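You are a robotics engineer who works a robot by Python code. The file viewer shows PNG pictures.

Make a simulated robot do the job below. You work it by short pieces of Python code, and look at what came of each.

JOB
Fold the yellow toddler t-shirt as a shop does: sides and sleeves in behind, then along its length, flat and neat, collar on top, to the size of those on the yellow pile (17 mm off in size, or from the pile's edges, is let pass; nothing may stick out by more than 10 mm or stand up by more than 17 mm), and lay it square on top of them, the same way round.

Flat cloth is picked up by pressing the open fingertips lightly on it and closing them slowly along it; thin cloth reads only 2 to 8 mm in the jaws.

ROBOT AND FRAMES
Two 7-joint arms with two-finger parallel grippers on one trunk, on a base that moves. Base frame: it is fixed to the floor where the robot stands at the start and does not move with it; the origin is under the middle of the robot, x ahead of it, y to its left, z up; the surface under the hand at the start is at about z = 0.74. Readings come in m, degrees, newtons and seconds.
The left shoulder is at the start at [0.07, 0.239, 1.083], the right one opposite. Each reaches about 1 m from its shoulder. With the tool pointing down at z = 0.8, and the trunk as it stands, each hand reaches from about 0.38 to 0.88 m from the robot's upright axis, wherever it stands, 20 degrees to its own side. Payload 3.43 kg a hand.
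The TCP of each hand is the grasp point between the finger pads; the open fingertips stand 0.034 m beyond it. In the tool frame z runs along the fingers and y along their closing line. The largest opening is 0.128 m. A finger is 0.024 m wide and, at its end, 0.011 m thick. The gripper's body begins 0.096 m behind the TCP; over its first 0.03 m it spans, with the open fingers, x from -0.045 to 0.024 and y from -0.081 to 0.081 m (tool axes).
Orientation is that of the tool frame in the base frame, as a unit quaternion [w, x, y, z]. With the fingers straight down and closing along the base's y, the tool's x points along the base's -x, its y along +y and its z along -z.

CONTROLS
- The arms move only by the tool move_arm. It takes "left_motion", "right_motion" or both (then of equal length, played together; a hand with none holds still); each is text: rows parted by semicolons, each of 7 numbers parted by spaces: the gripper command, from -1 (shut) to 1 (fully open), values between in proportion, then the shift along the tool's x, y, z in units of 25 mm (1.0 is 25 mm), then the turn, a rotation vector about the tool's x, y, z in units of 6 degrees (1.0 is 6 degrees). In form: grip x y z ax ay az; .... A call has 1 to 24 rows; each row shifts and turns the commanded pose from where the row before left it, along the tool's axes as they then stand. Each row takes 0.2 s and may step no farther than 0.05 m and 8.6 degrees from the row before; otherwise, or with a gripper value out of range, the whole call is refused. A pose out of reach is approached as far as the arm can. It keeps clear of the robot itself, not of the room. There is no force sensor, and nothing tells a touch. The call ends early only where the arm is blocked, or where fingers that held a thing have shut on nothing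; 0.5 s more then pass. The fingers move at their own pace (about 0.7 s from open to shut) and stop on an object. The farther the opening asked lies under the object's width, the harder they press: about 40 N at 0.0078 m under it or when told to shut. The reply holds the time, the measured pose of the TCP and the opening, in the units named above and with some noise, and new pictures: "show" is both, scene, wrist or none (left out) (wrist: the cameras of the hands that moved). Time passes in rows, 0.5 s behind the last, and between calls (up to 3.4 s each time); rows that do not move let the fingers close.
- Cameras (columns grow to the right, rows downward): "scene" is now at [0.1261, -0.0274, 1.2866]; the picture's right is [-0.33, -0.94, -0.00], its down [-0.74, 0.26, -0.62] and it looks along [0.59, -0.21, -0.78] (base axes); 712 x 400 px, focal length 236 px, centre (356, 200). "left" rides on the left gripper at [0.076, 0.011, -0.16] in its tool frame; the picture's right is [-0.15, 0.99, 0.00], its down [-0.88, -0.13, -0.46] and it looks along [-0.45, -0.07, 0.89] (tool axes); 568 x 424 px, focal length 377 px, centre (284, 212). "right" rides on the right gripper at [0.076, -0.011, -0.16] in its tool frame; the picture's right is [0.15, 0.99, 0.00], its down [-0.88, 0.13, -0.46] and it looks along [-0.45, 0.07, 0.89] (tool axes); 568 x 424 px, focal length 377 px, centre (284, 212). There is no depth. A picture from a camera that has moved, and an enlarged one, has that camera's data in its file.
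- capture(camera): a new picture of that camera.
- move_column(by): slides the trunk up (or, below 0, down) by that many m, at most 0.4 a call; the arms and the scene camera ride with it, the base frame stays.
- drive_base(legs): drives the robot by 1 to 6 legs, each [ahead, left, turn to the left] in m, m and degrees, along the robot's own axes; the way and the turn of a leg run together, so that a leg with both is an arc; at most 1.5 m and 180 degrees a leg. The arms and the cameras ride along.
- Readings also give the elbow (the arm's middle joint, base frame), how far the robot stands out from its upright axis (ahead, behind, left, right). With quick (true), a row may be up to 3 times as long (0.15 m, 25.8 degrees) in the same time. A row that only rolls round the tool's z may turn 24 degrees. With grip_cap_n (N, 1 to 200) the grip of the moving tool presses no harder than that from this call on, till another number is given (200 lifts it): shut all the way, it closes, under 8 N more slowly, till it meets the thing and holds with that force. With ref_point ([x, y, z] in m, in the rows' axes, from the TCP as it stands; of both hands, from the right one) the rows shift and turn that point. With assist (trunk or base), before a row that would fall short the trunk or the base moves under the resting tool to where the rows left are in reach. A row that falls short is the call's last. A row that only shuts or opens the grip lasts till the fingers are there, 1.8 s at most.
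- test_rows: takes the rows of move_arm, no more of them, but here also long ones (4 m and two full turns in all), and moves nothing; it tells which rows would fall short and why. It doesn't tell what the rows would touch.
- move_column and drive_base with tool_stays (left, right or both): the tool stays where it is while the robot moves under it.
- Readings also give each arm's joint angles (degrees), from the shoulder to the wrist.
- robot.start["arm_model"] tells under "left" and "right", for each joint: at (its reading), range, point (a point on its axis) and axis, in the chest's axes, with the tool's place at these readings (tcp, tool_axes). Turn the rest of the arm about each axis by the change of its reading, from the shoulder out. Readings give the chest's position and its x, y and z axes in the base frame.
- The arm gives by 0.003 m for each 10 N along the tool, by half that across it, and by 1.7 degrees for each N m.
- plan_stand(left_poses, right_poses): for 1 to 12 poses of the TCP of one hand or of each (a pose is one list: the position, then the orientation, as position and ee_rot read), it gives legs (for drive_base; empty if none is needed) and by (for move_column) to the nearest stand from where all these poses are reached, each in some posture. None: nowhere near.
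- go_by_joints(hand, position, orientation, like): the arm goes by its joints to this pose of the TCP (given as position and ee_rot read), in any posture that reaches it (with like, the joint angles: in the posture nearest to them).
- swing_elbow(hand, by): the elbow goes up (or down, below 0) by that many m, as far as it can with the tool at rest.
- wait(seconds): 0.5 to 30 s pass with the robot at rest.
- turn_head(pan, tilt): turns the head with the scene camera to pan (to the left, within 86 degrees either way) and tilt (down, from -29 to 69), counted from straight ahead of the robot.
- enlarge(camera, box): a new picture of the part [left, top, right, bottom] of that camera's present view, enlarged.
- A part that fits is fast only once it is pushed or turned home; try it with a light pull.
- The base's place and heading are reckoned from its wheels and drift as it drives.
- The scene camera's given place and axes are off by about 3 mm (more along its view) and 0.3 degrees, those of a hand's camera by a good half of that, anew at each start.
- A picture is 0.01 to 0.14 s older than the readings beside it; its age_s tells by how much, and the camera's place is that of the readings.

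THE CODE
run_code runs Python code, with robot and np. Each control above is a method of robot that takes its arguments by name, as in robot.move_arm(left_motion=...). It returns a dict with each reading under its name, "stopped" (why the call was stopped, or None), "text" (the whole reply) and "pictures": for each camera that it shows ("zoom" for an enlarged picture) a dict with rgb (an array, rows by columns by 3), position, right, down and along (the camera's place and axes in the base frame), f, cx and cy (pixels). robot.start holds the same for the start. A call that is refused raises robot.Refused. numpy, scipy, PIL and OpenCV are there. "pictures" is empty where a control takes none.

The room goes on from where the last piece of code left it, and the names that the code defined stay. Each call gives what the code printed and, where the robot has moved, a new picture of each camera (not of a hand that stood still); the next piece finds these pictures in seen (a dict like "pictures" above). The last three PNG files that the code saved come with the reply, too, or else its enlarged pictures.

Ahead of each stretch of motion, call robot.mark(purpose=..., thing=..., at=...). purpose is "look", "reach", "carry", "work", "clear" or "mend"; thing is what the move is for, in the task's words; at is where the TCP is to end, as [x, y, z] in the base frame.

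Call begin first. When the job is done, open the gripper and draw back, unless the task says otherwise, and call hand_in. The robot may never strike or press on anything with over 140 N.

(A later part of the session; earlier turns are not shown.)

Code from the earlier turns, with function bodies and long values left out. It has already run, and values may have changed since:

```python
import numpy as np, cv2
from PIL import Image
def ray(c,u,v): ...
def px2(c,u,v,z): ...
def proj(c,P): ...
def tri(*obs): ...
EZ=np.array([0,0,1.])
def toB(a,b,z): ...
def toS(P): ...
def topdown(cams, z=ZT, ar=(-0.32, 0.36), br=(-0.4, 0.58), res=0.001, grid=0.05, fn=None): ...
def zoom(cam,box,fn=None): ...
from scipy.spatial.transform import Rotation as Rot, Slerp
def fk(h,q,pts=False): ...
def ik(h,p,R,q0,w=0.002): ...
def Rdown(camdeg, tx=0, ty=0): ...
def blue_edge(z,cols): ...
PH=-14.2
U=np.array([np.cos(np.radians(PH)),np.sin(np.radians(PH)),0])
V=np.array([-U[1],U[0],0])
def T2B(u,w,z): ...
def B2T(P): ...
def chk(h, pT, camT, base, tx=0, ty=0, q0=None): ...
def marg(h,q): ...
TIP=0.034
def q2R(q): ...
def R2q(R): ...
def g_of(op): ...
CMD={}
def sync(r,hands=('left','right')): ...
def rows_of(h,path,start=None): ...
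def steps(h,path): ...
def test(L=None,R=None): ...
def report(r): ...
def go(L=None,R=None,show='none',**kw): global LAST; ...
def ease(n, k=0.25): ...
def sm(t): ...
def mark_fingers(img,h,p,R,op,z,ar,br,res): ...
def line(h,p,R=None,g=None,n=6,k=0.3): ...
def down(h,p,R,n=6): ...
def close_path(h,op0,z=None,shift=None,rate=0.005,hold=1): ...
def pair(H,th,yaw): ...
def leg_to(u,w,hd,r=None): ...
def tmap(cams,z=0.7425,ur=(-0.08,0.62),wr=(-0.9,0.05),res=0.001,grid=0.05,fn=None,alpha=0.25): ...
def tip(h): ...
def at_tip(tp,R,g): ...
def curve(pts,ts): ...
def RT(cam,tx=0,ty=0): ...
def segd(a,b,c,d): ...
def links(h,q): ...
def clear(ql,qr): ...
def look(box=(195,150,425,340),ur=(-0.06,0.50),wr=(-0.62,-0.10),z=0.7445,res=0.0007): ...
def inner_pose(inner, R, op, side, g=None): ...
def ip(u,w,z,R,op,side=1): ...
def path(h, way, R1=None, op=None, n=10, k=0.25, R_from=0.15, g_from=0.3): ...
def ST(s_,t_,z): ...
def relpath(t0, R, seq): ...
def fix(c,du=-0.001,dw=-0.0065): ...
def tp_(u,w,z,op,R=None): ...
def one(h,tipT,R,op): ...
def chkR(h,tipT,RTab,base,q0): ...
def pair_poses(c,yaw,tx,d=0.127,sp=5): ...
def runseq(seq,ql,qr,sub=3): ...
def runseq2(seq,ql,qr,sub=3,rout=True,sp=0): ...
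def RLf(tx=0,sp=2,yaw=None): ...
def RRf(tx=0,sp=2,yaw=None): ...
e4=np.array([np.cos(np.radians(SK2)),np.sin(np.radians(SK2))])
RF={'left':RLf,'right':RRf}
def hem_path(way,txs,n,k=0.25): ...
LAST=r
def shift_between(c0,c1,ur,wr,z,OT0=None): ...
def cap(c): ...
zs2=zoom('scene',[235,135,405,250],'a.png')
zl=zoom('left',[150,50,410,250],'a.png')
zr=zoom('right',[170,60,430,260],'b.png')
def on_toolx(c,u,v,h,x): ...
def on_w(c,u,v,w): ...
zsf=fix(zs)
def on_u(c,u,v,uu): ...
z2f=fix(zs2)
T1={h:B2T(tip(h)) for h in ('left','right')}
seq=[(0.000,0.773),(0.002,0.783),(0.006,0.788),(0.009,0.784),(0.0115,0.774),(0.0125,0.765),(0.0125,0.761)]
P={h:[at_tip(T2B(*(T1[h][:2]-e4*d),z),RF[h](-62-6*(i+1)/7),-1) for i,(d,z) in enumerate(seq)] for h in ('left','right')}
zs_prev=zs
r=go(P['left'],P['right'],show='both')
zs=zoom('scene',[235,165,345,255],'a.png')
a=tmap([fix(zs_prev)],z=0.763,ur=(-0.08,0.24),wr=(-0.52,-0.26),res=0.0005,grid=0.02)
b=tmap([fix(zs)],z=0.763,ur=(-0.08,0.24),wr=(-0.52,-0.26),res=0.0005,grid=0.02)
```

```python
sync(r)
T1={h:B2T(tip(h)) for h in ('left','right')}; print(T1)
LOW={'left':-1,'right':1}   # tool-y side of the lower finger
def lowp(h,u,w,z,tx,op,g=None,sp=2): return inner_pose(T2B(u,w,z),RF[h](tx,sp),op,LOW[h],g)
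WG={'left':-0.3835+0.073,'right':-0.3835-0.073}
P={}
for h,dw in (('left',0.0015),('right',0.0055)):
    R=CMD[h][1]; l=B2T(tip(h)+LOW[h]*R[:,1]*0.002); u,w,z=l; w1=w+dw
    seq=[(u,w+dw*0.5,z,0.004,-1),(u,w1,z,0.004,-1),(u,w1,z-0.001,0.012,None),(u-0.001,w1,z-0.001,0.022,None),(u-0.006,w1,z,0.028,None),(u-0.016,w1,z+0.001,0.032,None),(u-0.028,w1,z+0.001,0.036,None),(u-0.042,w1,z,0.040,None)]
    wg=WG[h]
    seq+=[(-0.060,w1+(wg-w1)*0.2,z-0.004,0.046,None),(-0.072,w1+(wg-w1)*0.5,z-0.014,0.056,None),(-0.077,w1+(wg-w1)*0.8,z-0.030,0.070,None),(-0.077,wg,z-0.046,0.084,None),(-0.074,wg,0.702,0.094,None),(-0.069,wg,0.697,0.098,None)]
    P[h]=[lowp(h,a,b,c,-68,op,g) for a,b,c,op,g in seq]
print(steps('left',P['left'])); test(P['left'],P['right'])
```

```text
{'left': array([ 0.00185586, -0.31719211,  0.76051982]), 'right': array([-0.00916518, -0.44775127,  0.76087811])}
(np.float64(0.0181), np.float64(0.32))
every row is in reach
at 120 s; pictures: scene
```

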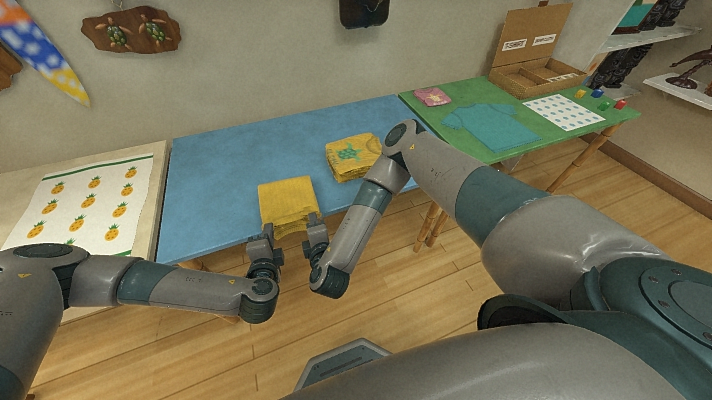

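```python
robot.mark(purpose='reach',thing='yellow toddler t-shirt (collar end, all layers)',at=list(T2B(-0.028,-0.3105,0.758)))
r=go(P['left'],P['right'],show='both')
zs=zoom('scene',[235,165,345,255],'a.png')
zl=zoom('left',[150,30,430,240],'b.png');zr=zoom('right',[140,30,420,240],'c.png')
```

```text
left T [-0.0816 -0.3076  0.7548] err mm [ 0.5  0.5 -0.4] deg [-0.4 -0.1  0.1] open 0.0983 [52.4, 30.5, -115.0, 127.9, -29.4, -99.9, 15.3]
right T [-0.082  -0.457   0.7552] err mm [ 0.1 -0.5  0. ] deg [-0.   0.1 -0.1] open 0.0985 [50.5, 21.4, -111.0, 123.2, -25.1, -108.6, 14.4]
t 123.8 stopped None base [-0.1984, -0.0984, -16.2] chest [-0.1992, -0.1026, 1.1688]
at 124 s; pictures: scene, right, left, a.png, b.png, c.png
```

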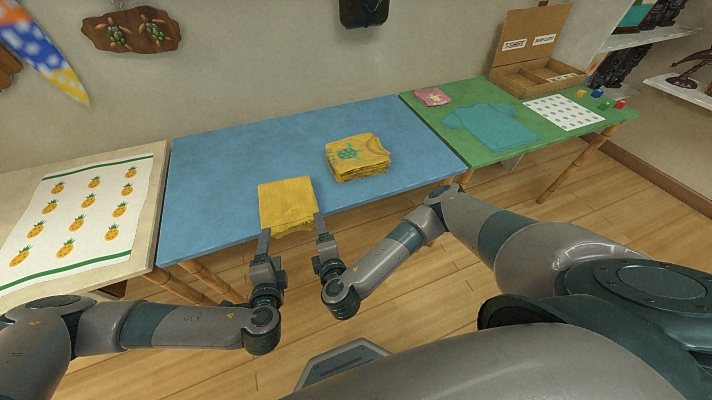

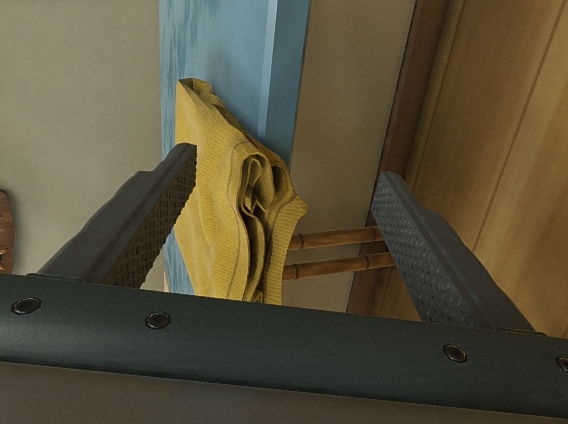

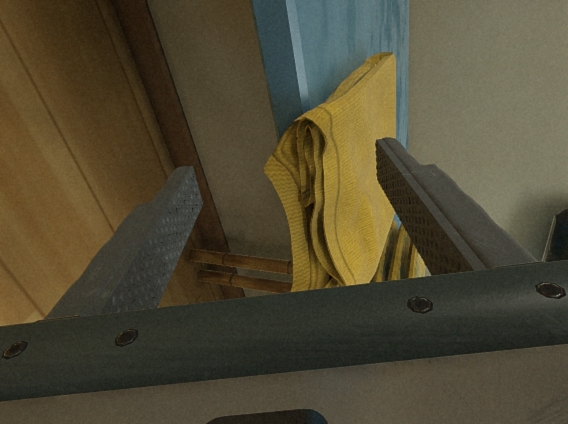

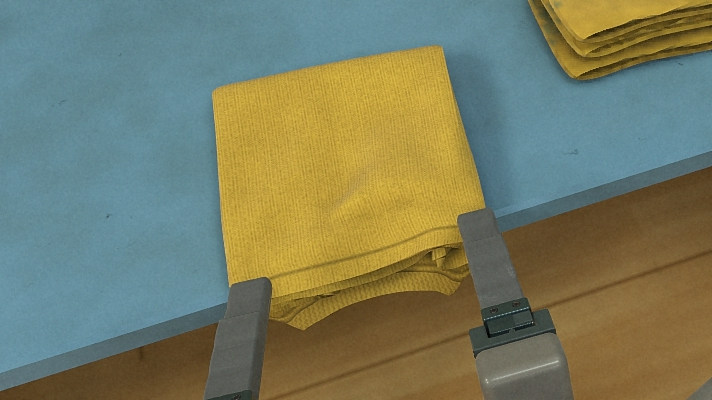

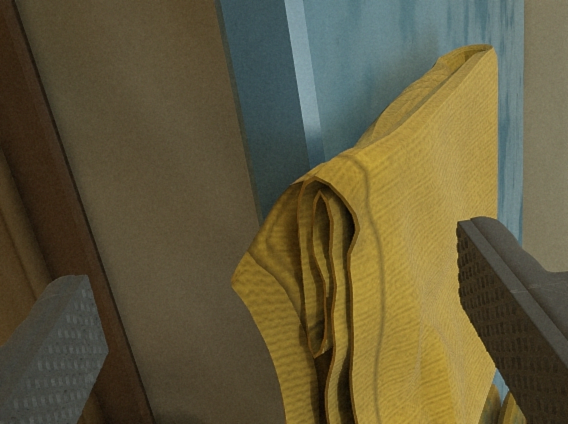

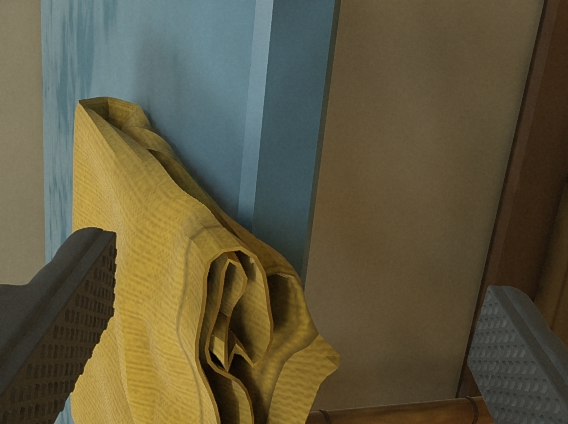

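```python
zsf=fix(zs)
for nm,obs in [('tipL',((zl,232,286),(zsf,304,331))),('tipR',((zr,340,359),(zsf,449,296))),('foldL',((zl,494,47),(zsf,214,90))),('foldR',((zr,79,100),(zsf,441,46))),('flapcorner',((zl,316,358),(zsf,334,297)))]:
    X,e_=tri(*obs); print(nm,B2T(X).round(4),e_)
# table edge lines: u as a function of assumed z
def edge_uz(c,u,v):
    o,d=ray(c,u,v); oT=B2T(o); dT=np.array([d@U,d@V,d[2]]); return oT,dT
def fit_edge(obs):
    A=[];b=[]
    for c,u,v in obs:
        o,d=edge_uz(c,u,v); n=np.array([d[2],-d[0]]); n/=np.linalg.norm(n); A.append(n); b.append(n@o[[0,2]])
    return np.linalg.lstsq(np.array(A),np.array(b),rcond=None)[0]
print('bevel bottom',fit_edge([(zl,295,75),(zr,266,80),(zsf,100,345),(zsf,600,187)]))
print('underside',fit_edge([(zl,232,80),(zr,331,80),(zsf,100,359),(zsf,600,199)]))
tmap([zsf],z=0.76,ur=(-0.08,0.24),wr=(-0.54,-0.24),res=0.0005,grid=0.02,fn='a.png');
```

```text
tipL [-0.0233 -0.3278  0.713 ] [array([-4.1,  6. ]), array([-2.8, -1.9])]
tipR [-0.0381 -0.432   0.7168] [array([-1.1, -2.1]), array([-0.6,  0.9])]
foldL [ 0.175  -0.3076  0.7704] [array([-1.8,  4. ]), array([-2.6, -0.6])]
foldR [ 0.157  -0.4824  0.7686] [array([-1.4, -5.6]), array([-2.7,  1.6])]
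flapcorner [-0.0201 -0.3559  0.737 ] [array([-3. ,  4.3]), array([-2.1, -1.5])]
bevel bottom [-1.04531284e-04  7.36736530e-01]
underside [0.0057023  0.71290684]
at 124 s; pictures: a.png
```

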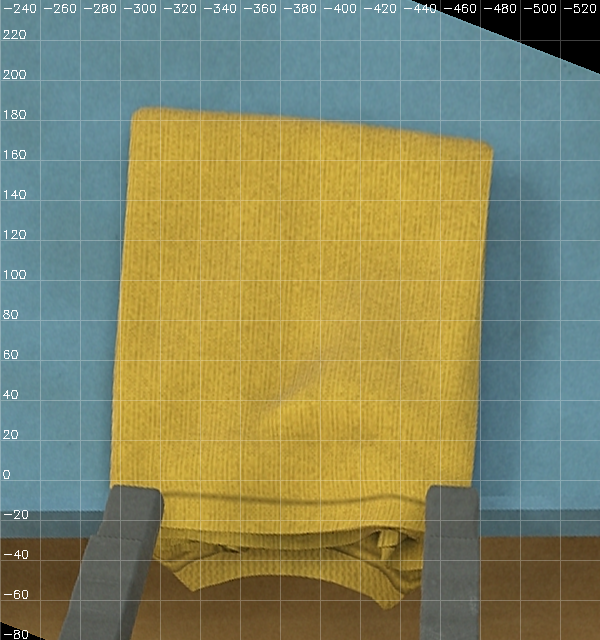

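```python
sync(LAST)
P={}
for h,du in (('left',0.0),('right',-0.005)):
    wg=WG[h]
    seq=[(-0.060,0.695,0.102),(-0.042,0.694,0.104),(-0.022,0.694,0.104),(-0.008,0.696,0.102),(-0.003,0.703,0.094),(-0.003,0.712,0.084),(-0.006,0.722,0.073),(-0.010,0.732,0.062),(-0.012,0.740,0.054),(-0.011,0.744,0.049)]
    P[h]=[lowp(h,a+du*min(1,(i+1)/4),wg,c,-68,op) for i,(a,c,op) in enumerate(seq)]
test(P['left'],P['right'])
r=go(P['left'],P['right'],show='wrist')
zl=zoom('left',[170,70,410,300],'a.png');zr=zoom('right',[170,70,410,300],'b.png');zs=zoom('scene',[235,165,345,255],'c.png')
```

```text
every row is in reach
left T [-0.033  -0.3076  0.7795] err mm [ 0.1 -0.2  0.1] deg [ 0.1 -0.1  0.1] open 0.0491 [57.0, 31.7, -110.9, 126.5, -23.0, -95.0, 13.9]
right T [-0.0384 -0.4551  0.7796] err mm [0.1 0.6 0.2] deg [ 0.1 -0.3  0.3] open 0.0491 [54.3, 22.2, -107.2, 121.8, -20.4, -104.3, 13.1]
t 126.1 stopped None base [-0.1984, -0.0984, -16.2] chest [-0.1989, -0.1027, 1.17]
at 126 s; pictures: scene, right, left, a.png, b.png, c.png
```

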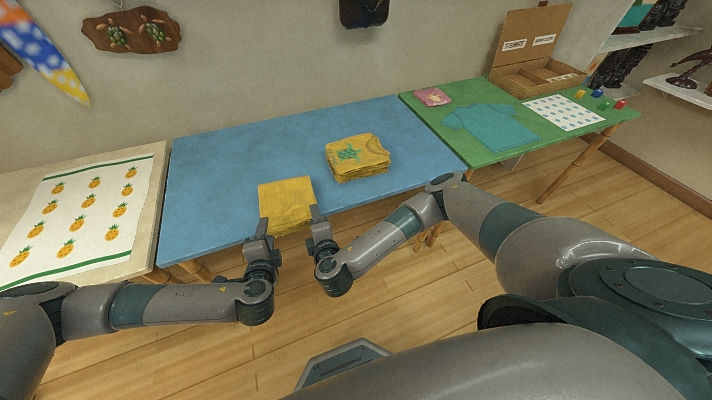

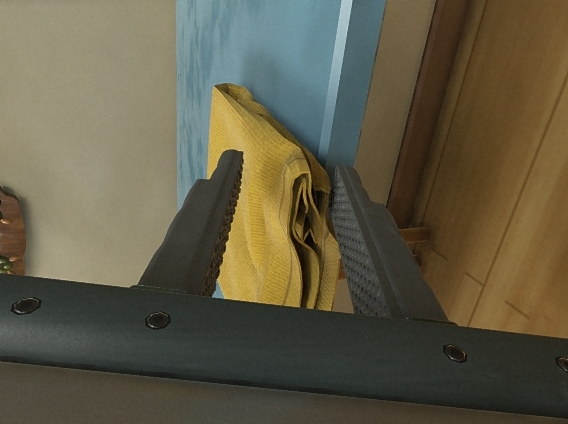

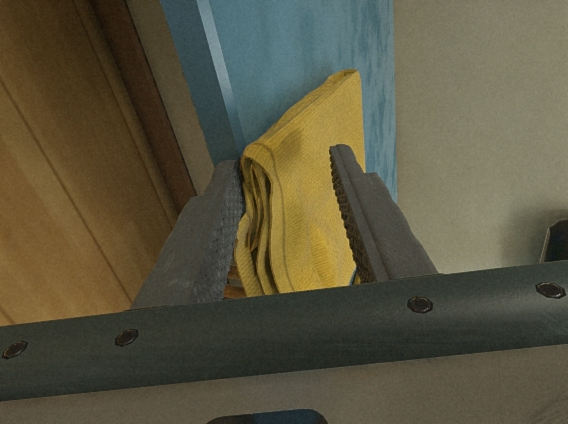

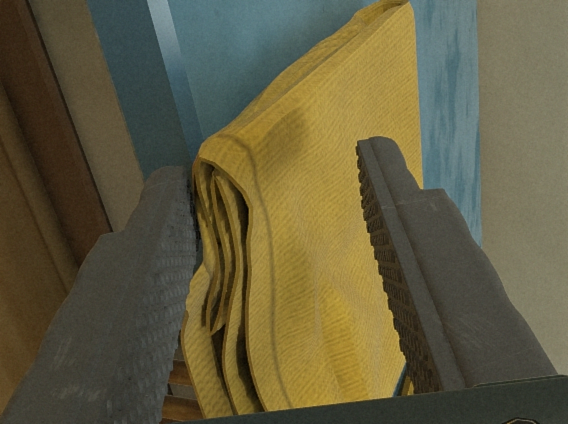

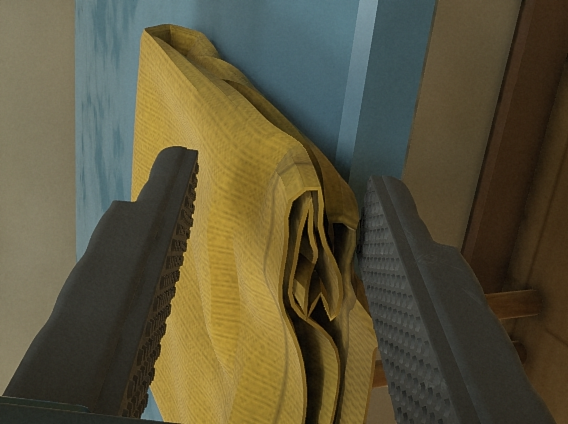

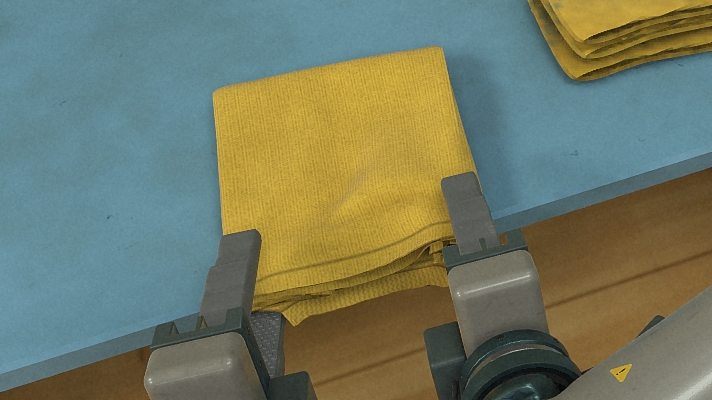

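```python
P={}
for h,du in (('left',0.0),('right',-0.005)):
    wg=WG[h]
    seq=[(-0.008,0.745,0.045,None),(-0.004,0.745,0.040,None),(-0.001,0.744,0.034,None),(0.0,0.743,0.027,None),(0.0,0.7425,0.020,None),(0.0,0.7425,0.014,None),(0.0,0.7425,0.010,-1),(0.0,0.7425,0.010,-1)]
    P[h]=[lowp(h,a+du,wg,c,-68,op,g) for a,c,op,g in seq]
robot.mark(purpose='reach',thing='yellow toddler t-shirt (clamp the collar end)',at=list(P['left'][-1][0]))
r=go(P['left'],P['right'],show='wrist')
zl=zoom('left',[170,70,410,300],'a.png');zr=zoom('right',[170,70,410,300],'b.png');zs=zoom('scene',[235,165,345,255],'c.png')
```

```text
left T [-0.0298 -0.3071  0.7604] err mm [-0.4 -0.2  0.5] deg [0.  0.  0.2] open 0.0067 [56.4, 31.4, -112.0, 123.8, -23.9, -93.3, 15.8]
right T [-0.0342 -0.455   0.7608] err mm [0.4 0.  0.9] deg [ 0.1 -0.4  0. ] open 0.0071 [53.8, 21.9, -108.3, 119.0, -21.1, -102.5, 14.9]
t 128.2 stopped None base [-0.1984, -0.0984, -16.2] chest [-0.1992, -0.1027, 1.1681]
at 128 s; pictures: scene, right, left, a.png, b.png, c.png
```

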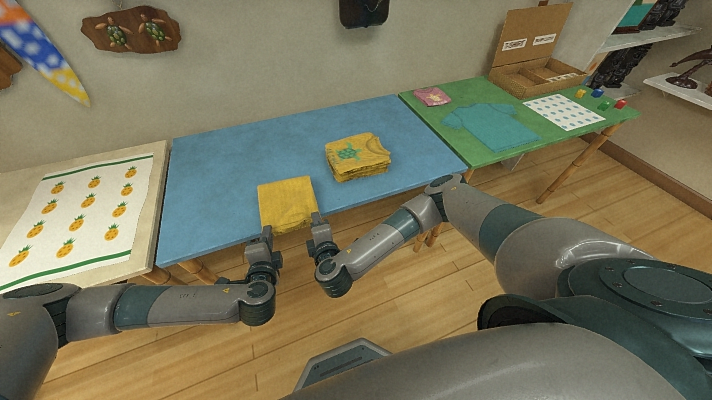

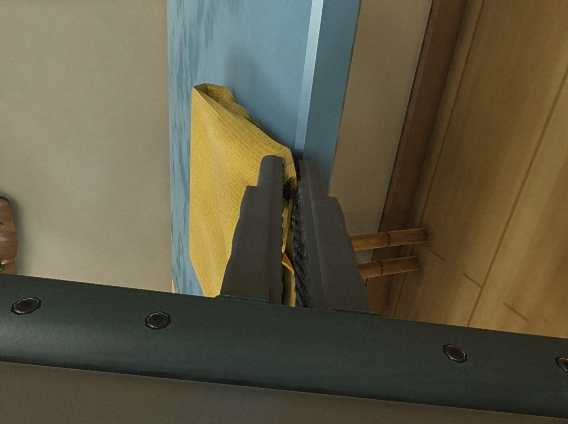

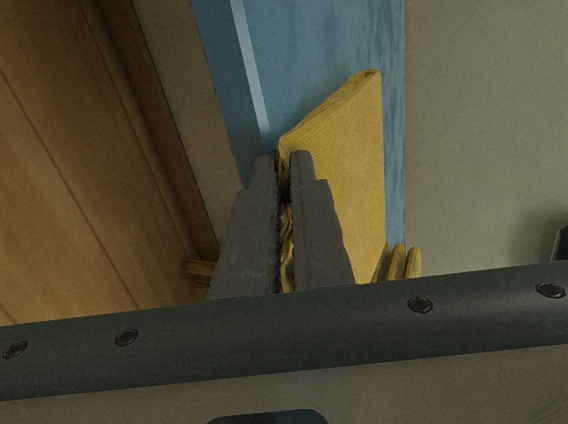

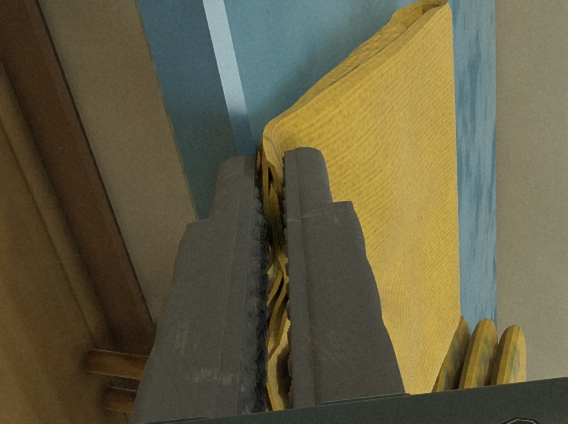

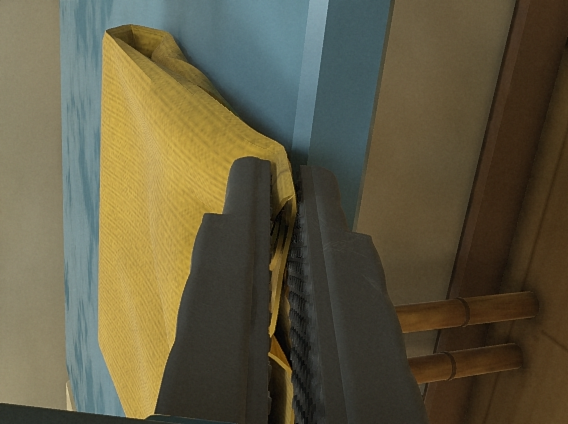

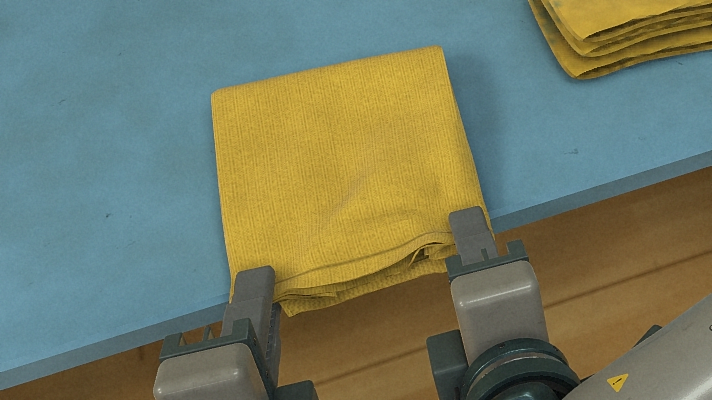

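```python
sync(LAST)
M_=np.c_[U,V,EZ]   # table->base
def Rz(a): return Rot.from_euler('z',a,degrees=True).as_matrix()
def Ry(a): return Rot.from_euler('y',a,degrees=True).as_matrix()
# packet frame (table axes): x from the grips to the fold, y to the left hand, z out of the hem half
tl,tr_=B2T(tip('left')),B2T(tip('right')); PK0=(tl+tr_)/2; RK0=Rz(-4.0)
REL={h:(RK0.T@(B2T(tip(h))-PK0),RK0.T@M_.T@CMD[h][1]) for h in ('left','right')}
print(PK0,REL['left'][0],REL['right'][0])
def pk(h,c,yaw,pitch,extra=0):
    # pitch: 0 flat as picked, 90 hanging, 180 turned over; extra: the tool leans this much less than the packet frame
    Rk=Rz(yaw)@Ry(pitch); return np.array(c)+Rk@REL[h][0], Rz(yaw)@Ry(pitch-extra)@REL[h][1]
def pkB(h,c,yaw,pitch,extra=0,g=-1):
    t,R=pk(h,c,yaw,pitch,extra); return at_tip(T2B(*t),M_@R,g)
print(pk('left',(0,0,0),-90,90+22+60,22)[1][:,2],pk('left',(0,0,0),-4,90,22)[1][:,2])
qE={'left':np.array([103,21,-98,84,100,-84,-32.]),'right':np.array([101,19,-94,84,97,-87,-23.])}
q0={'left':np.array([101,50,-100,108,98,-92,-110.]),'right':np.array([96,-10,-92,90,90,-75,92.])}
def evalbase(b,keys,verbose=False):
    q=dict(q0); worst=99; err=0; cl=9
    for c,roll in keys:
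        for h in ('left','right'):
            t,R=pk(h,c,-90,90+roll,22); q[h],e,a=chkR(h,t,R,b,q[h]); err=max(err,e+a/500)
        cc=clear(q['left'],q['right']); cl=min(cl,cc[:2].min())
        if verbose: print(c,roll,q['left'].round(0),q['right'].round(0),cc,round(err,4))
    return err,cl
keys=[((0.187,-0.575,0.99),20),((0.187,-0.68,0.92),42),((0.187,-0.757,0.813),62),((0.187,-0.81,0.835),62)]
res=[]
for bu in (-0.36,-0.31):
  for bw in (-0.72,-0.80,-0.88):
    for hd in (0,-12,-24):
      for cz in (1.17,1.3):
        e,c=evalbase((bu,bw,hd,cz),keys); res.append((round(e,4),round(c,3),bu,bw,hd,cz))
for x in sorted(res)[:16]: print(x)
```

```text
[-5.74862147e-04 -3.83660122e-01  7.47953160e-01] [-0.00299411  0.07276707 -0.00030172] [ 0.00299411 -0.07276707  0.00030172]
[-0.04627999  0.98931965 -0.13822008] [-0.0040381  -0.04611063 -0.99892818]
(np.float64(0.0), np.float64(0.136), -0.31, -0.88, 0, 1.17)
(np.float64(0.0), np.float64(0.142), -0.36, -0.8, -12, 1.17)
(np.float64(0.0), np.float64(0.149), -0.31, -0.8, -12, 1.3)
(np.float64(0.0), np.float64(0.15), -0.31, -0.72, -24, 1.3)
(np.float64(0.0), np.float64(0.153), -0.31, -0.8, -12, 1.17)
(np.float64(0.0), np.float64(0.158), -0.31, -0.72, -24, 1.17)
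(np.float64(0.0027), np.float64(0.142), -0.31, -0.88, 0, 1.3)
(np.float64(0.0035), np.float64(0.147), -0.36, -0.72, -24, 1.17)
(np.float64(0.0043), np.float64(0.124), -0.36, -0.88, 0, 1.17)
(np.float64(0.0064), np.float64(0.128), -0.36, -0.8, -12, 1.3)
(np.float64(0.0072), np.float64(0.123), -0.36, -0.72, -24, 1.3)
(np.float64(0.0118), np.float64(0.126), -0.36, -0.88, 0, 1.3)
(np.float64(0.0186), np.float64(0.159), -0.31, -0.88, -12, 1.3)
(np.float64(0.0188), np.float64(0.156), -0.31, -0.88, -12, 1.17)
(np.float64(0.0197), np.float64(0.147), -0.36, -0.88, -12, 1.3)
(np.float64(0.0198), np.float64(0.153), -0.36, -0.88, -12, 1.17)
at 128 s; pictures: none, as the robot has not moved
```

```python
B3=(-0.32,-0.78,-15,1.17); print(evalbase(B3,[((0.187,-0.55,0.99),20)]+keys,True))
ts=ease(14,0.3)
C=curve([PK0,(0.002,-0.384,0.775),(0.022,-0.385,0.835),(0.062,-0.388,0.895),(0.09,-0.388,0.945),(0.092,-0.385,0.965)],ts)
P={h:[pkB(h,c,-4,90*t,22*t) for c,t in zip(C,ts)] for h in ('left','right')}
print(steps('left',P['left'])); test(P['left'],P['right'])
```

```text
(0.187, -0.55, 0.99) 20 [ 109.   53. -103.  115.   99. -107. -105.] [ 97. -17. -85.  93.  94. -72.  97.] [0.165 0.153 0.155 0.159] 0.0
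(0.187, -0.575, 0.99) 20 [ 108.   49. -103.  114.  100. -107. -102.] [ 97. -14. -85.  97.  94. -72.  97.] [0.178 0.155 0.155 0.159] 0.0
(0.187, -0.68, 0.92) 42 [ 101.   21. -113.   99.  100. -112.  -90.] [ 79.  12. -87. 118.  79. -54.  91.] [0.286 0.163 0.155 0.159] 0.0
(0.187, -0.757, 0.813) 62 [  90.   -6. -134.   68.  105. -112.  -96.] [ 54.  30. -83. 113.  92. -37.  50.] [0.317 0.159 0.155 0.159] 0.0
(0.187, -0.81, 0.835) 62 [  92.  -15. -139.   58.  112. -112. -102.] [ 55.  36. -79. 115. 100. -40.  44.] [0.301 0.155 0.155 0.159] 0.0
(np.float64(1.373761267236879e-06), np.float64(0.153))
(np.float64(0.029), np.float64(6.93))
every row is in reach
at 128 s; pictures: scene
```

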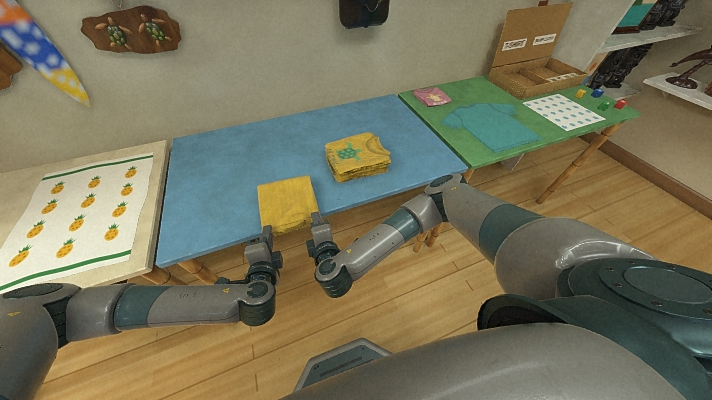

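```python
pile_D=zoom('scene',[315,122,405,192])
robot.mark(purpose='carry',thing='yellow toddler t-shirt (folded)',at=list(T2B(0.26,-0.785,0.83)))
r=go(P['left'],P['right'],show='both')
zs=zoom('scene',[230,130,350,230],'a.png')
```

```text
left T [ 0.0975 -0.3128  1.0013] err mm [ 0.1 -2.1 -0.7] deg [ 0.4 -0.3 -0.4] open 0.0065 [91.5, 23.3, -81.1, 83.8, 91.2, -97.5, -32.0]
right T [ 0.0871 -0.4575  0.9947] err mm [ 0.3  0.8 -1.3] deg [0.  0.1 0. ] open 0.0067 [88.6, 17.3, -77.3, 82.2, 87.0, -100.6, -22.9]
t 131.5 stopped None base [-0.1985, -0.0984, -16.2] chest [-0.1972, -0.1034, 1.1687]
at 132 s; pictures: scene, right, left, a.png
```

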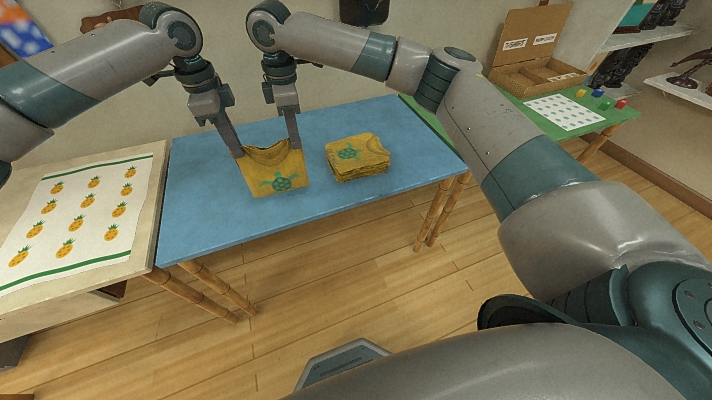

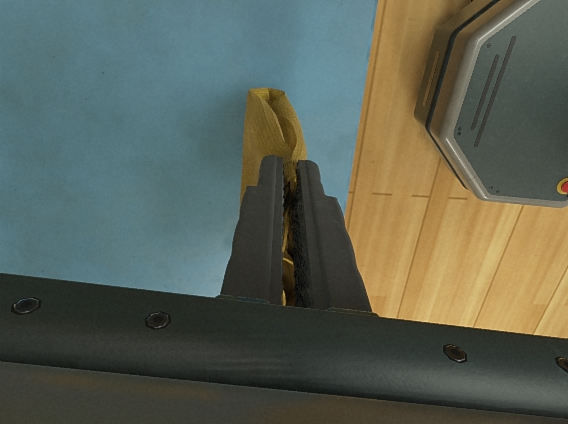

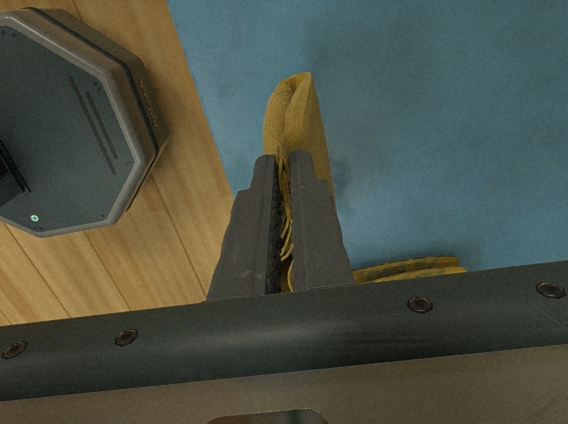

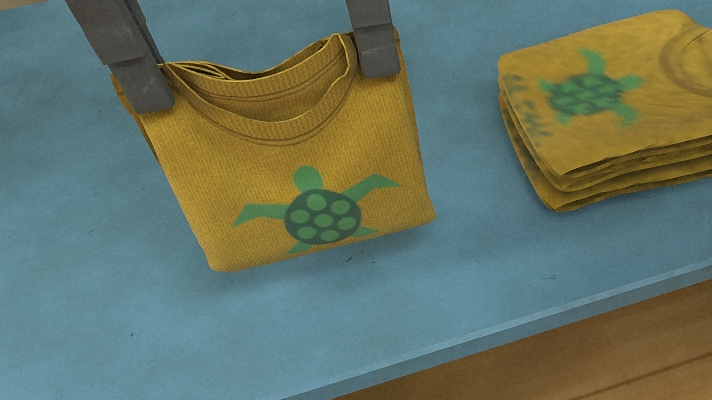

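```python
for h,sg in (('left',1),('right',-1)):
    REL[h]=(REL[h][0]+np.array([0,sg*0.0015,0]),REL[h][1])
x,y,hd=LAST['robot x, y, heading']; b0=B2T([x,y,0]); hd0=hd-PH; print(b0,hd0)
cF=np.array([0.187,-0.545,0.995])
rel=Rz(-B3[2])@(cF-[B3[0],B3[1],0]); cPre=Rz(hd0)@rel+[b0[0],b0[1],0]; yawPre=-90-B3[2]+hd0; print(cPre,yawPre)
ts=ease(18,0.35); c0=C[-1]
Cc=[c0+(cPre-c0)*t+np.array([0.03,0.03,0])*np.sin(np.pi*t) for t in ts]
P={h:[pkB(h,c,-4+(yawPre+4)*t,90+20*t,22) for c,t in zip(Cc,ts)] for h in ('left','right')}
print(steps('left',P['left']),steps('right',P['right'])); test(P['left'],P['right'])
```

```text
[-0.57509862 -0.38350119  0.        ] -2.0
[-0.13395649 -0.04047404  0.995     ] -77.0
(np.float64(0.0308), np.float64(6.46)) (np.float64(0.0427), np.float64(6.46))
every row is in reach
at 133 s; pictures: scene
```

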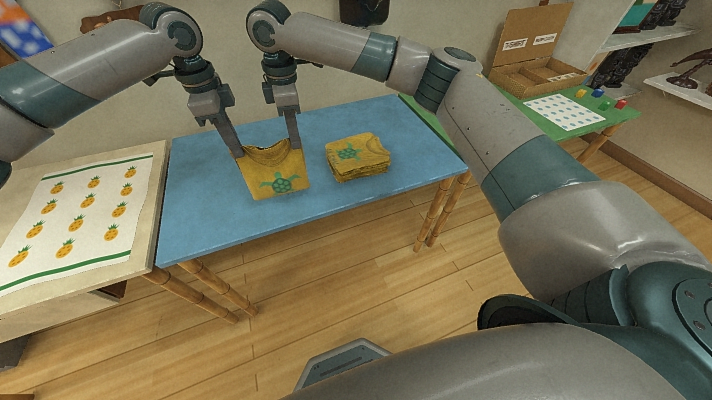

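```python
r=go(P['left'],P['right'])
lg=leg_to(*B3[:3]); print(lg)
r=robot.drive_base(legs=[lg]); LAST=r; sync(r); report(r); print(r['text'][-400:])
```

```text
left T [-0.0563 -0.0358  1.0304] err mm [ 0.8 -0.6  0.6] deg [ 0.3 -0.1  0. ] open 0.0063 [117.1, 51.7, -112.8, 114.1, 100.9, -102.8, -106.9]
right T [-0.2059 -0.0672  1.0235] err mm [-1.1  0.9 -0.6] deg [-0.1  0.4  0.3] open 0.0067 [87.2, -20.2, -75.4, 91.6, 84.6, -86.2, 96.4]
t 137.5 stopped None base [-0.1984, -0.0984, -16.2] chest [-0.1978, -0.1004, 1.1694]
[0.3115, -0.3552, -13.0]
left T [ 0.2602 -0.5386  1.0303] err mm [0. 0. 0.] deg [0. 0. 0.] open 0.0063 [117.0, 51.6, -112.8, 114.0, 100.9, -102.8, -106.9]
right T [ 0.1076 -0.5369  1.0232] err mm [0. 0. 0.] deg [0. 0. 0.] open 0.0067 [87.2, -20.1, -75.5, 92.0, 84.1, -86.0, 96.9]
t 140.8 stopped None base [-0.053, -0.5333, -28.6] chest [-0.0463, -0.5333, 1.1694]
: 0.0067
right_joint angles: [87.2, -20.1, -75.5, 92.0, 84.1, -86.0, 96.9]
right_elbow: [0.324, -0.809, 1.158]
trunk travel left (down, up): [-0.65, 0.29]
robot x, y, heading: [-0.053, -0.5333, -28.6]
stands out: [0.63, 0.3, 0.64, 0.31]
chest position: [-0.0463, -0.5333, 1.1694]
chest axes: [[0.8784, -0.4778, -0.0042], [0.4778, 0.8784, -0.002], [0.0046, -0.0002, 1.0]]
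head pan, tilt: [-19.6, 51.4]
at 141 s; pictures: scene, right, left
```

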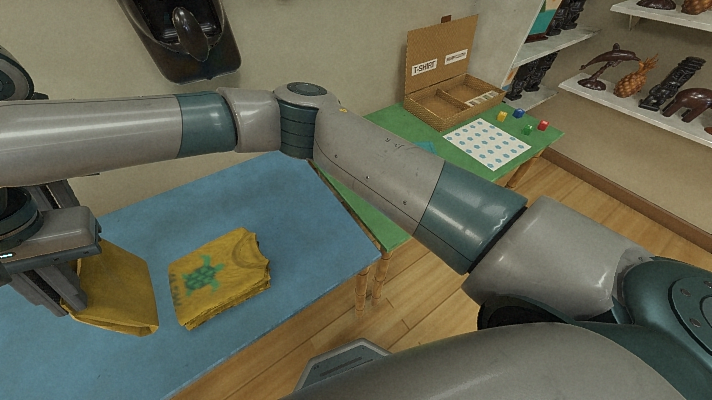

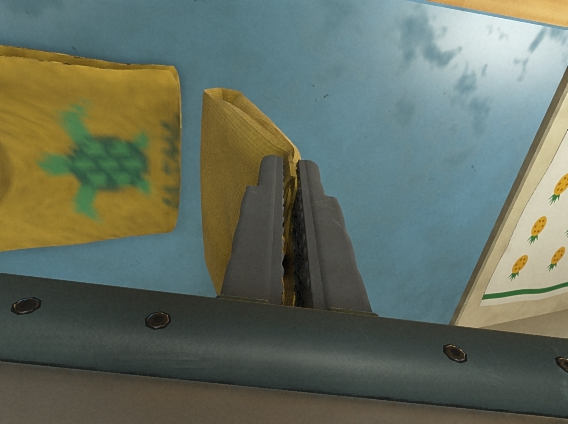

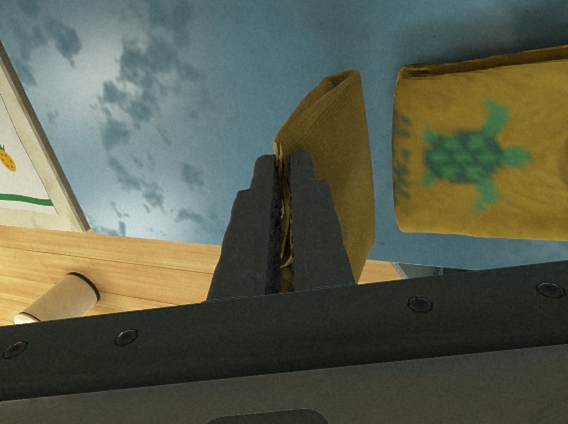

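```python
Pc={h:cap(h) for h in ('left','right','scene')}
pile_E=zoom('scene',[155,215,290,340],'a.png')
for z in (0.785,0.79,0.795,0.80,0.805):
    A=tmap([Pc['left']],z=z,ur=(0.11,0.26),wr=(-0.72,-0.585),res=0.0005,grid=0);B=tmap([Pc['right']],z=z,ur=(0.11,0.26),wr=(-0.72,-0.585),res=0.0005,grid=0);S=tmap([pile_E],z=z,ur=(0.11,0.26),wr=(-0.72,-0.585),res=0.0005,grid=0)
    f=lambda im: cv2.GaussianBlur(im[...,1].astype(np.float32)/(im[...,0]+5.0).astype(np.float32),(0,0),2)
    out=[]
    for X in (B,S):
        m=30;res=cv2.matchTemplate(f(X),f(A)[m:-m,m:-m],cv2.TM_CCOEFF_NORMED);_,mx,_,loc=cv2.minMaxLoc(res); out.append((-(loc[1]-m)*0.5,-(loc[0]-m)*0.5,round(mx,2)))
    print(z,out)
kw=dict(z=0.796,ur=(0.05,0.33),wr=(-0.84,-0.50),res=0.0007,grid=0.02)
Image.fromarray(np.hstack([tmap([Pc['left']],**kw),tmap([Pc['right']],**kw)])).save('b.png')
kw['res']=0.0005; tmap([pile_E],fn='c.png',**kw);
```

```text
0.785 [(9.5, 4.0, 0.99), (12.0, 11.5, 0.99)]
0.79 [(5.0, 4.0, 0.99), (6.5, 9.5, 0.99)]
0.795 [(1.0, 4.0, 0.99), (1.0, 7.0, 0.99)]
0.8 [(-3.0, 4.0, 0.99), (-4.5, 5.0, 0.98)]
0.805 [(-7.5, 4.5, 0.98), (-10.0, 3.0, 0.98)]
at 144 s; pictures: a.png, b.png, c.png
```

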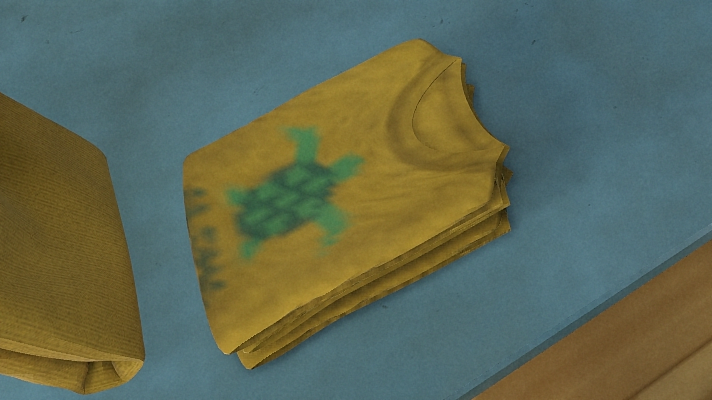

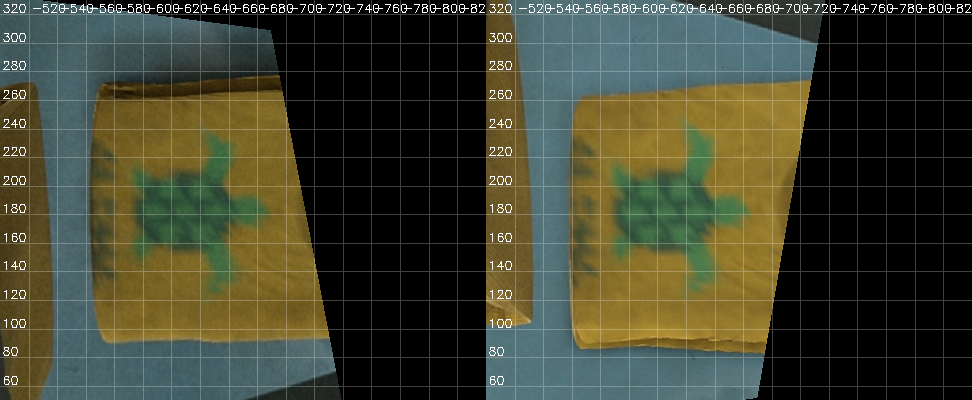

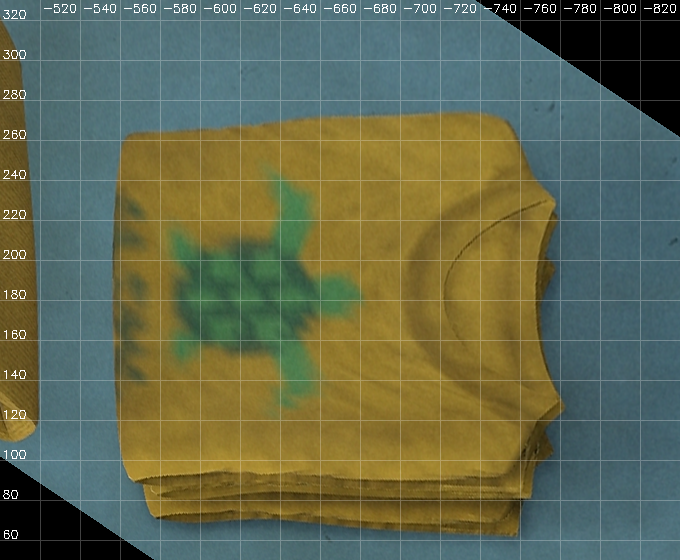

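```python
zl=zoom('left',[255,55,415,300],'a.png');zr=zoom('right',[170,70,330,310],'b.png');zs=zoom('scene',[45,225,175,345],'c.png')
print({h:B2T(tip(h)).round(4) for h in ('left','right')})
sf=fix(Pc['scene'],-0.001,-0.006)
for nm,obs in [('far',((Pc['left'],357,70),(sf,146,263))),('near',((Pc['right'],205,90),(sf,158,328)))]:
    X,e_=tri(*obs); print(nm,B2T(X).round(4),e_)
```

```text
{'left': array([ 0.2586, -0.5268,  0.9985]), 'right': array([ 0.1082, -0.5254,  0.9912])}
far [ 0.2762 -0.5341  0.8211] [array([-0.7,  0.3]), array([ 0.3, -0.2])]
near [ 0.099  -0.5412  0.8227] [array([ 0.2, -0.2]), array([ 0.1, -0.2])]
at 148 s; pictures: a.png, b.png, c.png
```

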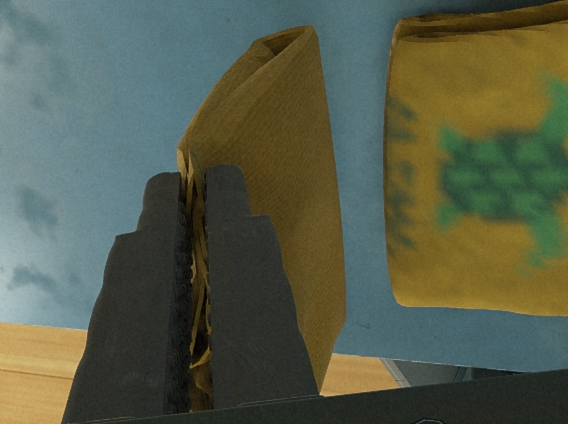

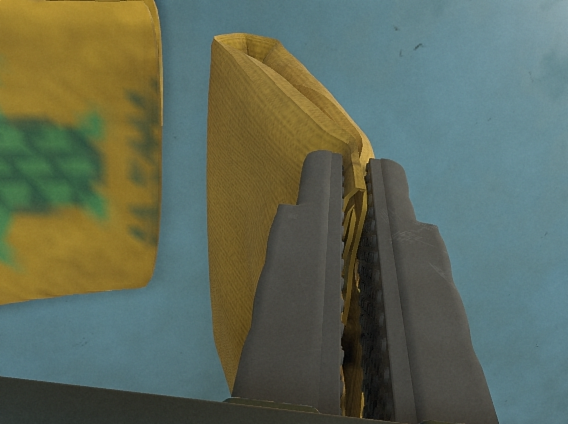

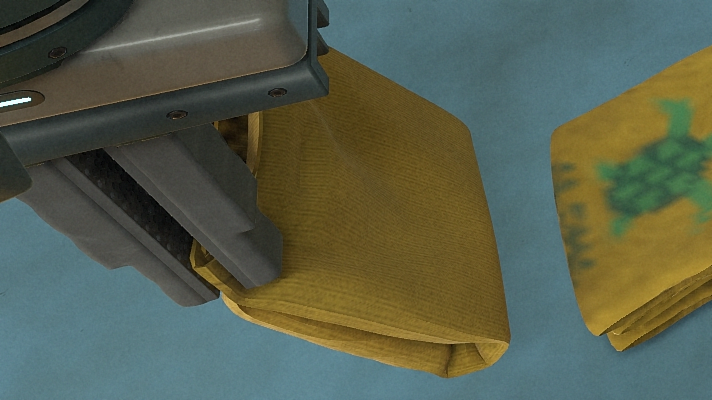

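```python
cN=(B2T(tip('left'))+B2T(tip('right')))/2; Y0=-89.5
REL={h:((Rz(Y0)@Ry(110)).T@(B2T(tip(h))-cN),(Rz(Y0)@Ry(88)).T@M_.T@CMD[h][1]) for h in ('left','right')}
print(cN,REL['left'][0].round(4))
def pk2(h,c,yaw,roll,spin,g=-1,pitch=None):
    Rk=Rz(yaw)@Ry(90+roll if pitch is None else pitch)@Rz(spin); Rt=Rz(yaw)@Ry(68+roll)@REL[h][1]
    Rt=Rot.from_rotvec(Rk[:,2]*np.radians(spin)).as_matrix()@Rt
    return at_tip(T2B(*(np.array(c)+Rk@REL[h][0])),M_@Rt,g)
way=[cN,(0.182,-0.531,0.968),(0.181,-0.548,0.955),(0.181,-0.585,0.947),(0.181,-0.63,0.926),(0.181,-0.678,0.891),(0.182,-0.713,0.852),(0.182,-0.729,0.828)]
ts=ease(22,0.2); C=curve(way,ts)
rolls=np.interp(ts,[0,0.25,0.5,0.75,1],[20,18,30,45,60])
P={h:[pk2(h,c,Y0-0.5*sm(t/0.2),ro,-1.8*sm(t/0.15)) for c,t,ro in zip(C,ts,rolls)] for h in ('left','right')}
for h in P: print(h,B2T(P[h][-1][0]+TIP*P[h][-1][1][:,2]).round(4),B2T(P[h][6][0]+TIP*P[h][6][1][:,2]).round(4),steps(h,P[h]))
ext={h:[pk2(h,(0.182,-0.738,0.812),-90,64,-1.8),pk2(h,(0.182,-0.795,0.83),-90,64,-1.8)] for h in P}
test(P['left']+ext['left'],P['right']+ext['right'])
```

```text
[ 0.18338106 -0.52607342  0.99485315] [-0.0039  0.0752  0.    ]
left [ 0.2572 -0.7303  0.8287] [ 0.2562 -0.5744  0.9509] (np.float64(0.0179), np.float64(3.4))
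right [ 0.1068 -0.7277  0.8273] [ 0.1058 -0.5734  0.9481] (np.float64(0.0177), np.float64(3.4))
every row is in reach
at 152 s; pictures: scene
```

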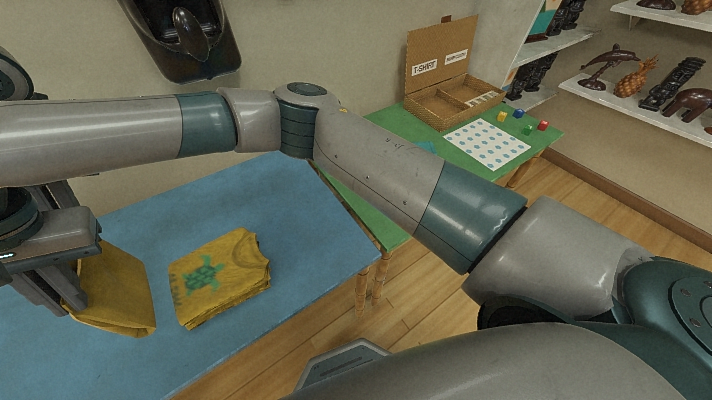

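```python
robot.mark(purpose='carry',thing='yellow toddler t-shirt (folded, onto the yellow pile)',at=list(ext['left'][0][0]))
r=go(P['left'],P['right'],show='both')
zs=zoom('scene',[140,200,300,345],'a.png')
kw=dict(z=0.818,ur=(0.05,0.33),wr=(-0.84,-0.50),res=0.0005,grid=0.02); tmap([fix(zs,-0.001,-0.005)],fn='b.png',**kw);
```

```text
left T [ 0.2593 -0.7602  0.8459] err mm [-0.6 -0.3  0.5] deg [-0.1 -0.1 -0.1] open 0.0063 [91.6, -1.6, -129.9, 72.7, 103.4, -113.2, -94.5]
right T [ 0.1067 -0.7586  0.845 ] err mm [-0.8 -1.4  0.6] deg [0.  0.  0.1] open 0.0067 [48.5, 26.3, -72.0, 114.9, 85.4, -49.1, 55.9]
t 156.6 stopped None base [-0.053, -0.5333, -28.6] chest [-0.0475, -0.5362, 1.1699]
at 157 s; pictures: scene, right, left, a.png, b.png
```

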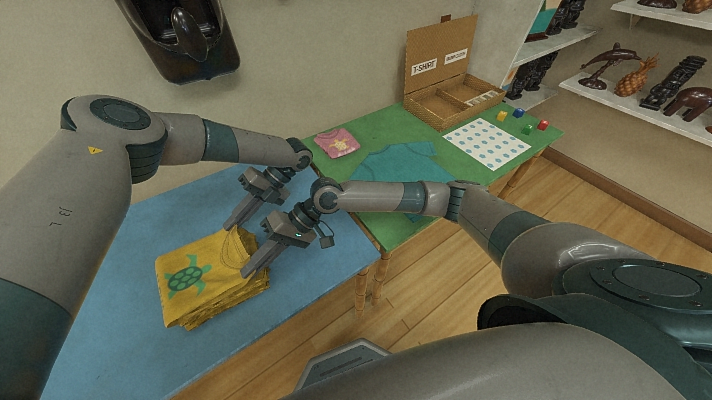

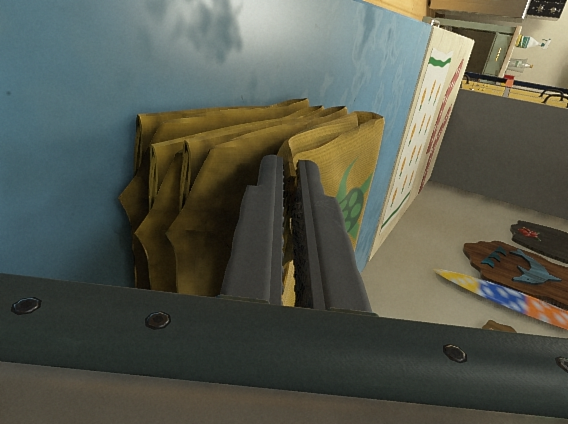

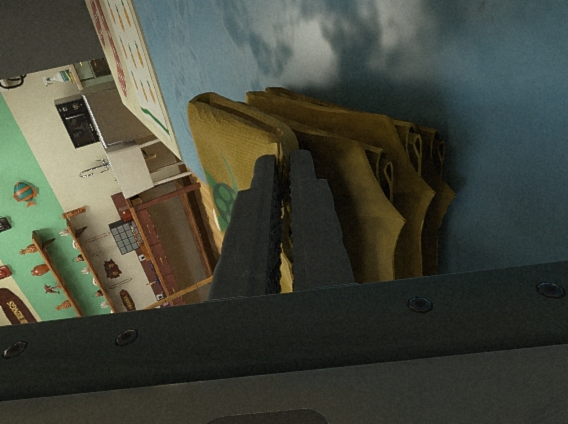

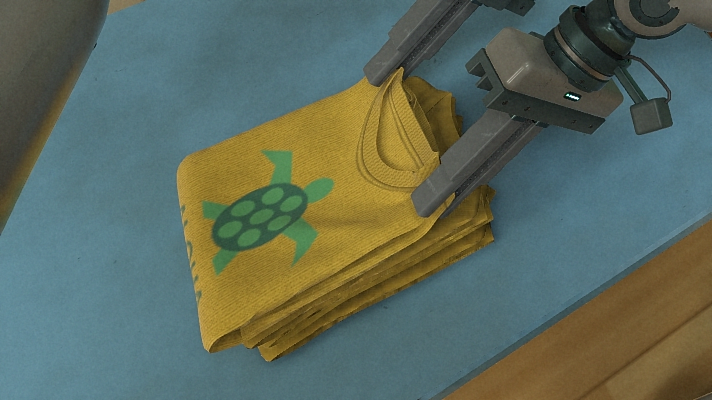

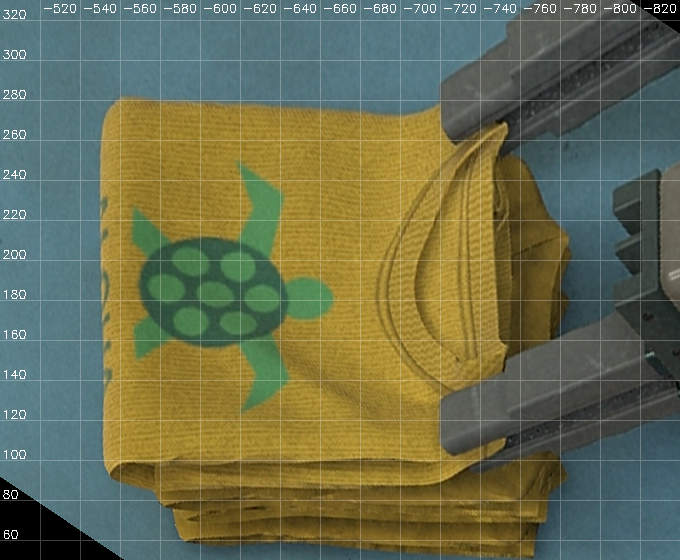

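```python
report(LAST)
zl=zoom('left',[170,70,330,190],'a.png');zr=zoom('right',[260,80,420,200],'b.png');zs2=zoom('scene',[145,245,225,340],'c.png')
```

```text
left T [ 0.2593 -0.7602  0.8459] err mm [-0.6 -0.3  0.5] deg [-0.1 -0.1 -0.1] open 0.0063 [91.6, -1.6, -129.9, 72.7, 103.4, -113.2, -94.5]
right T [ 0.1067 -0.7586  0.845 ] err mm [-0.8 -1.4  0.6] deg [0.  0.  0.1] open 0.0067 [48.5, 26.3, -72.0, 114.9, 85.4, -49.1, 55.9]
t 156.6 stopped None base [-0.053, -0.5333, -28.6] chest [-0.0475, -0.5362, 1.1699]
at 161 s; pictures: a.png, b.png, c.png
```

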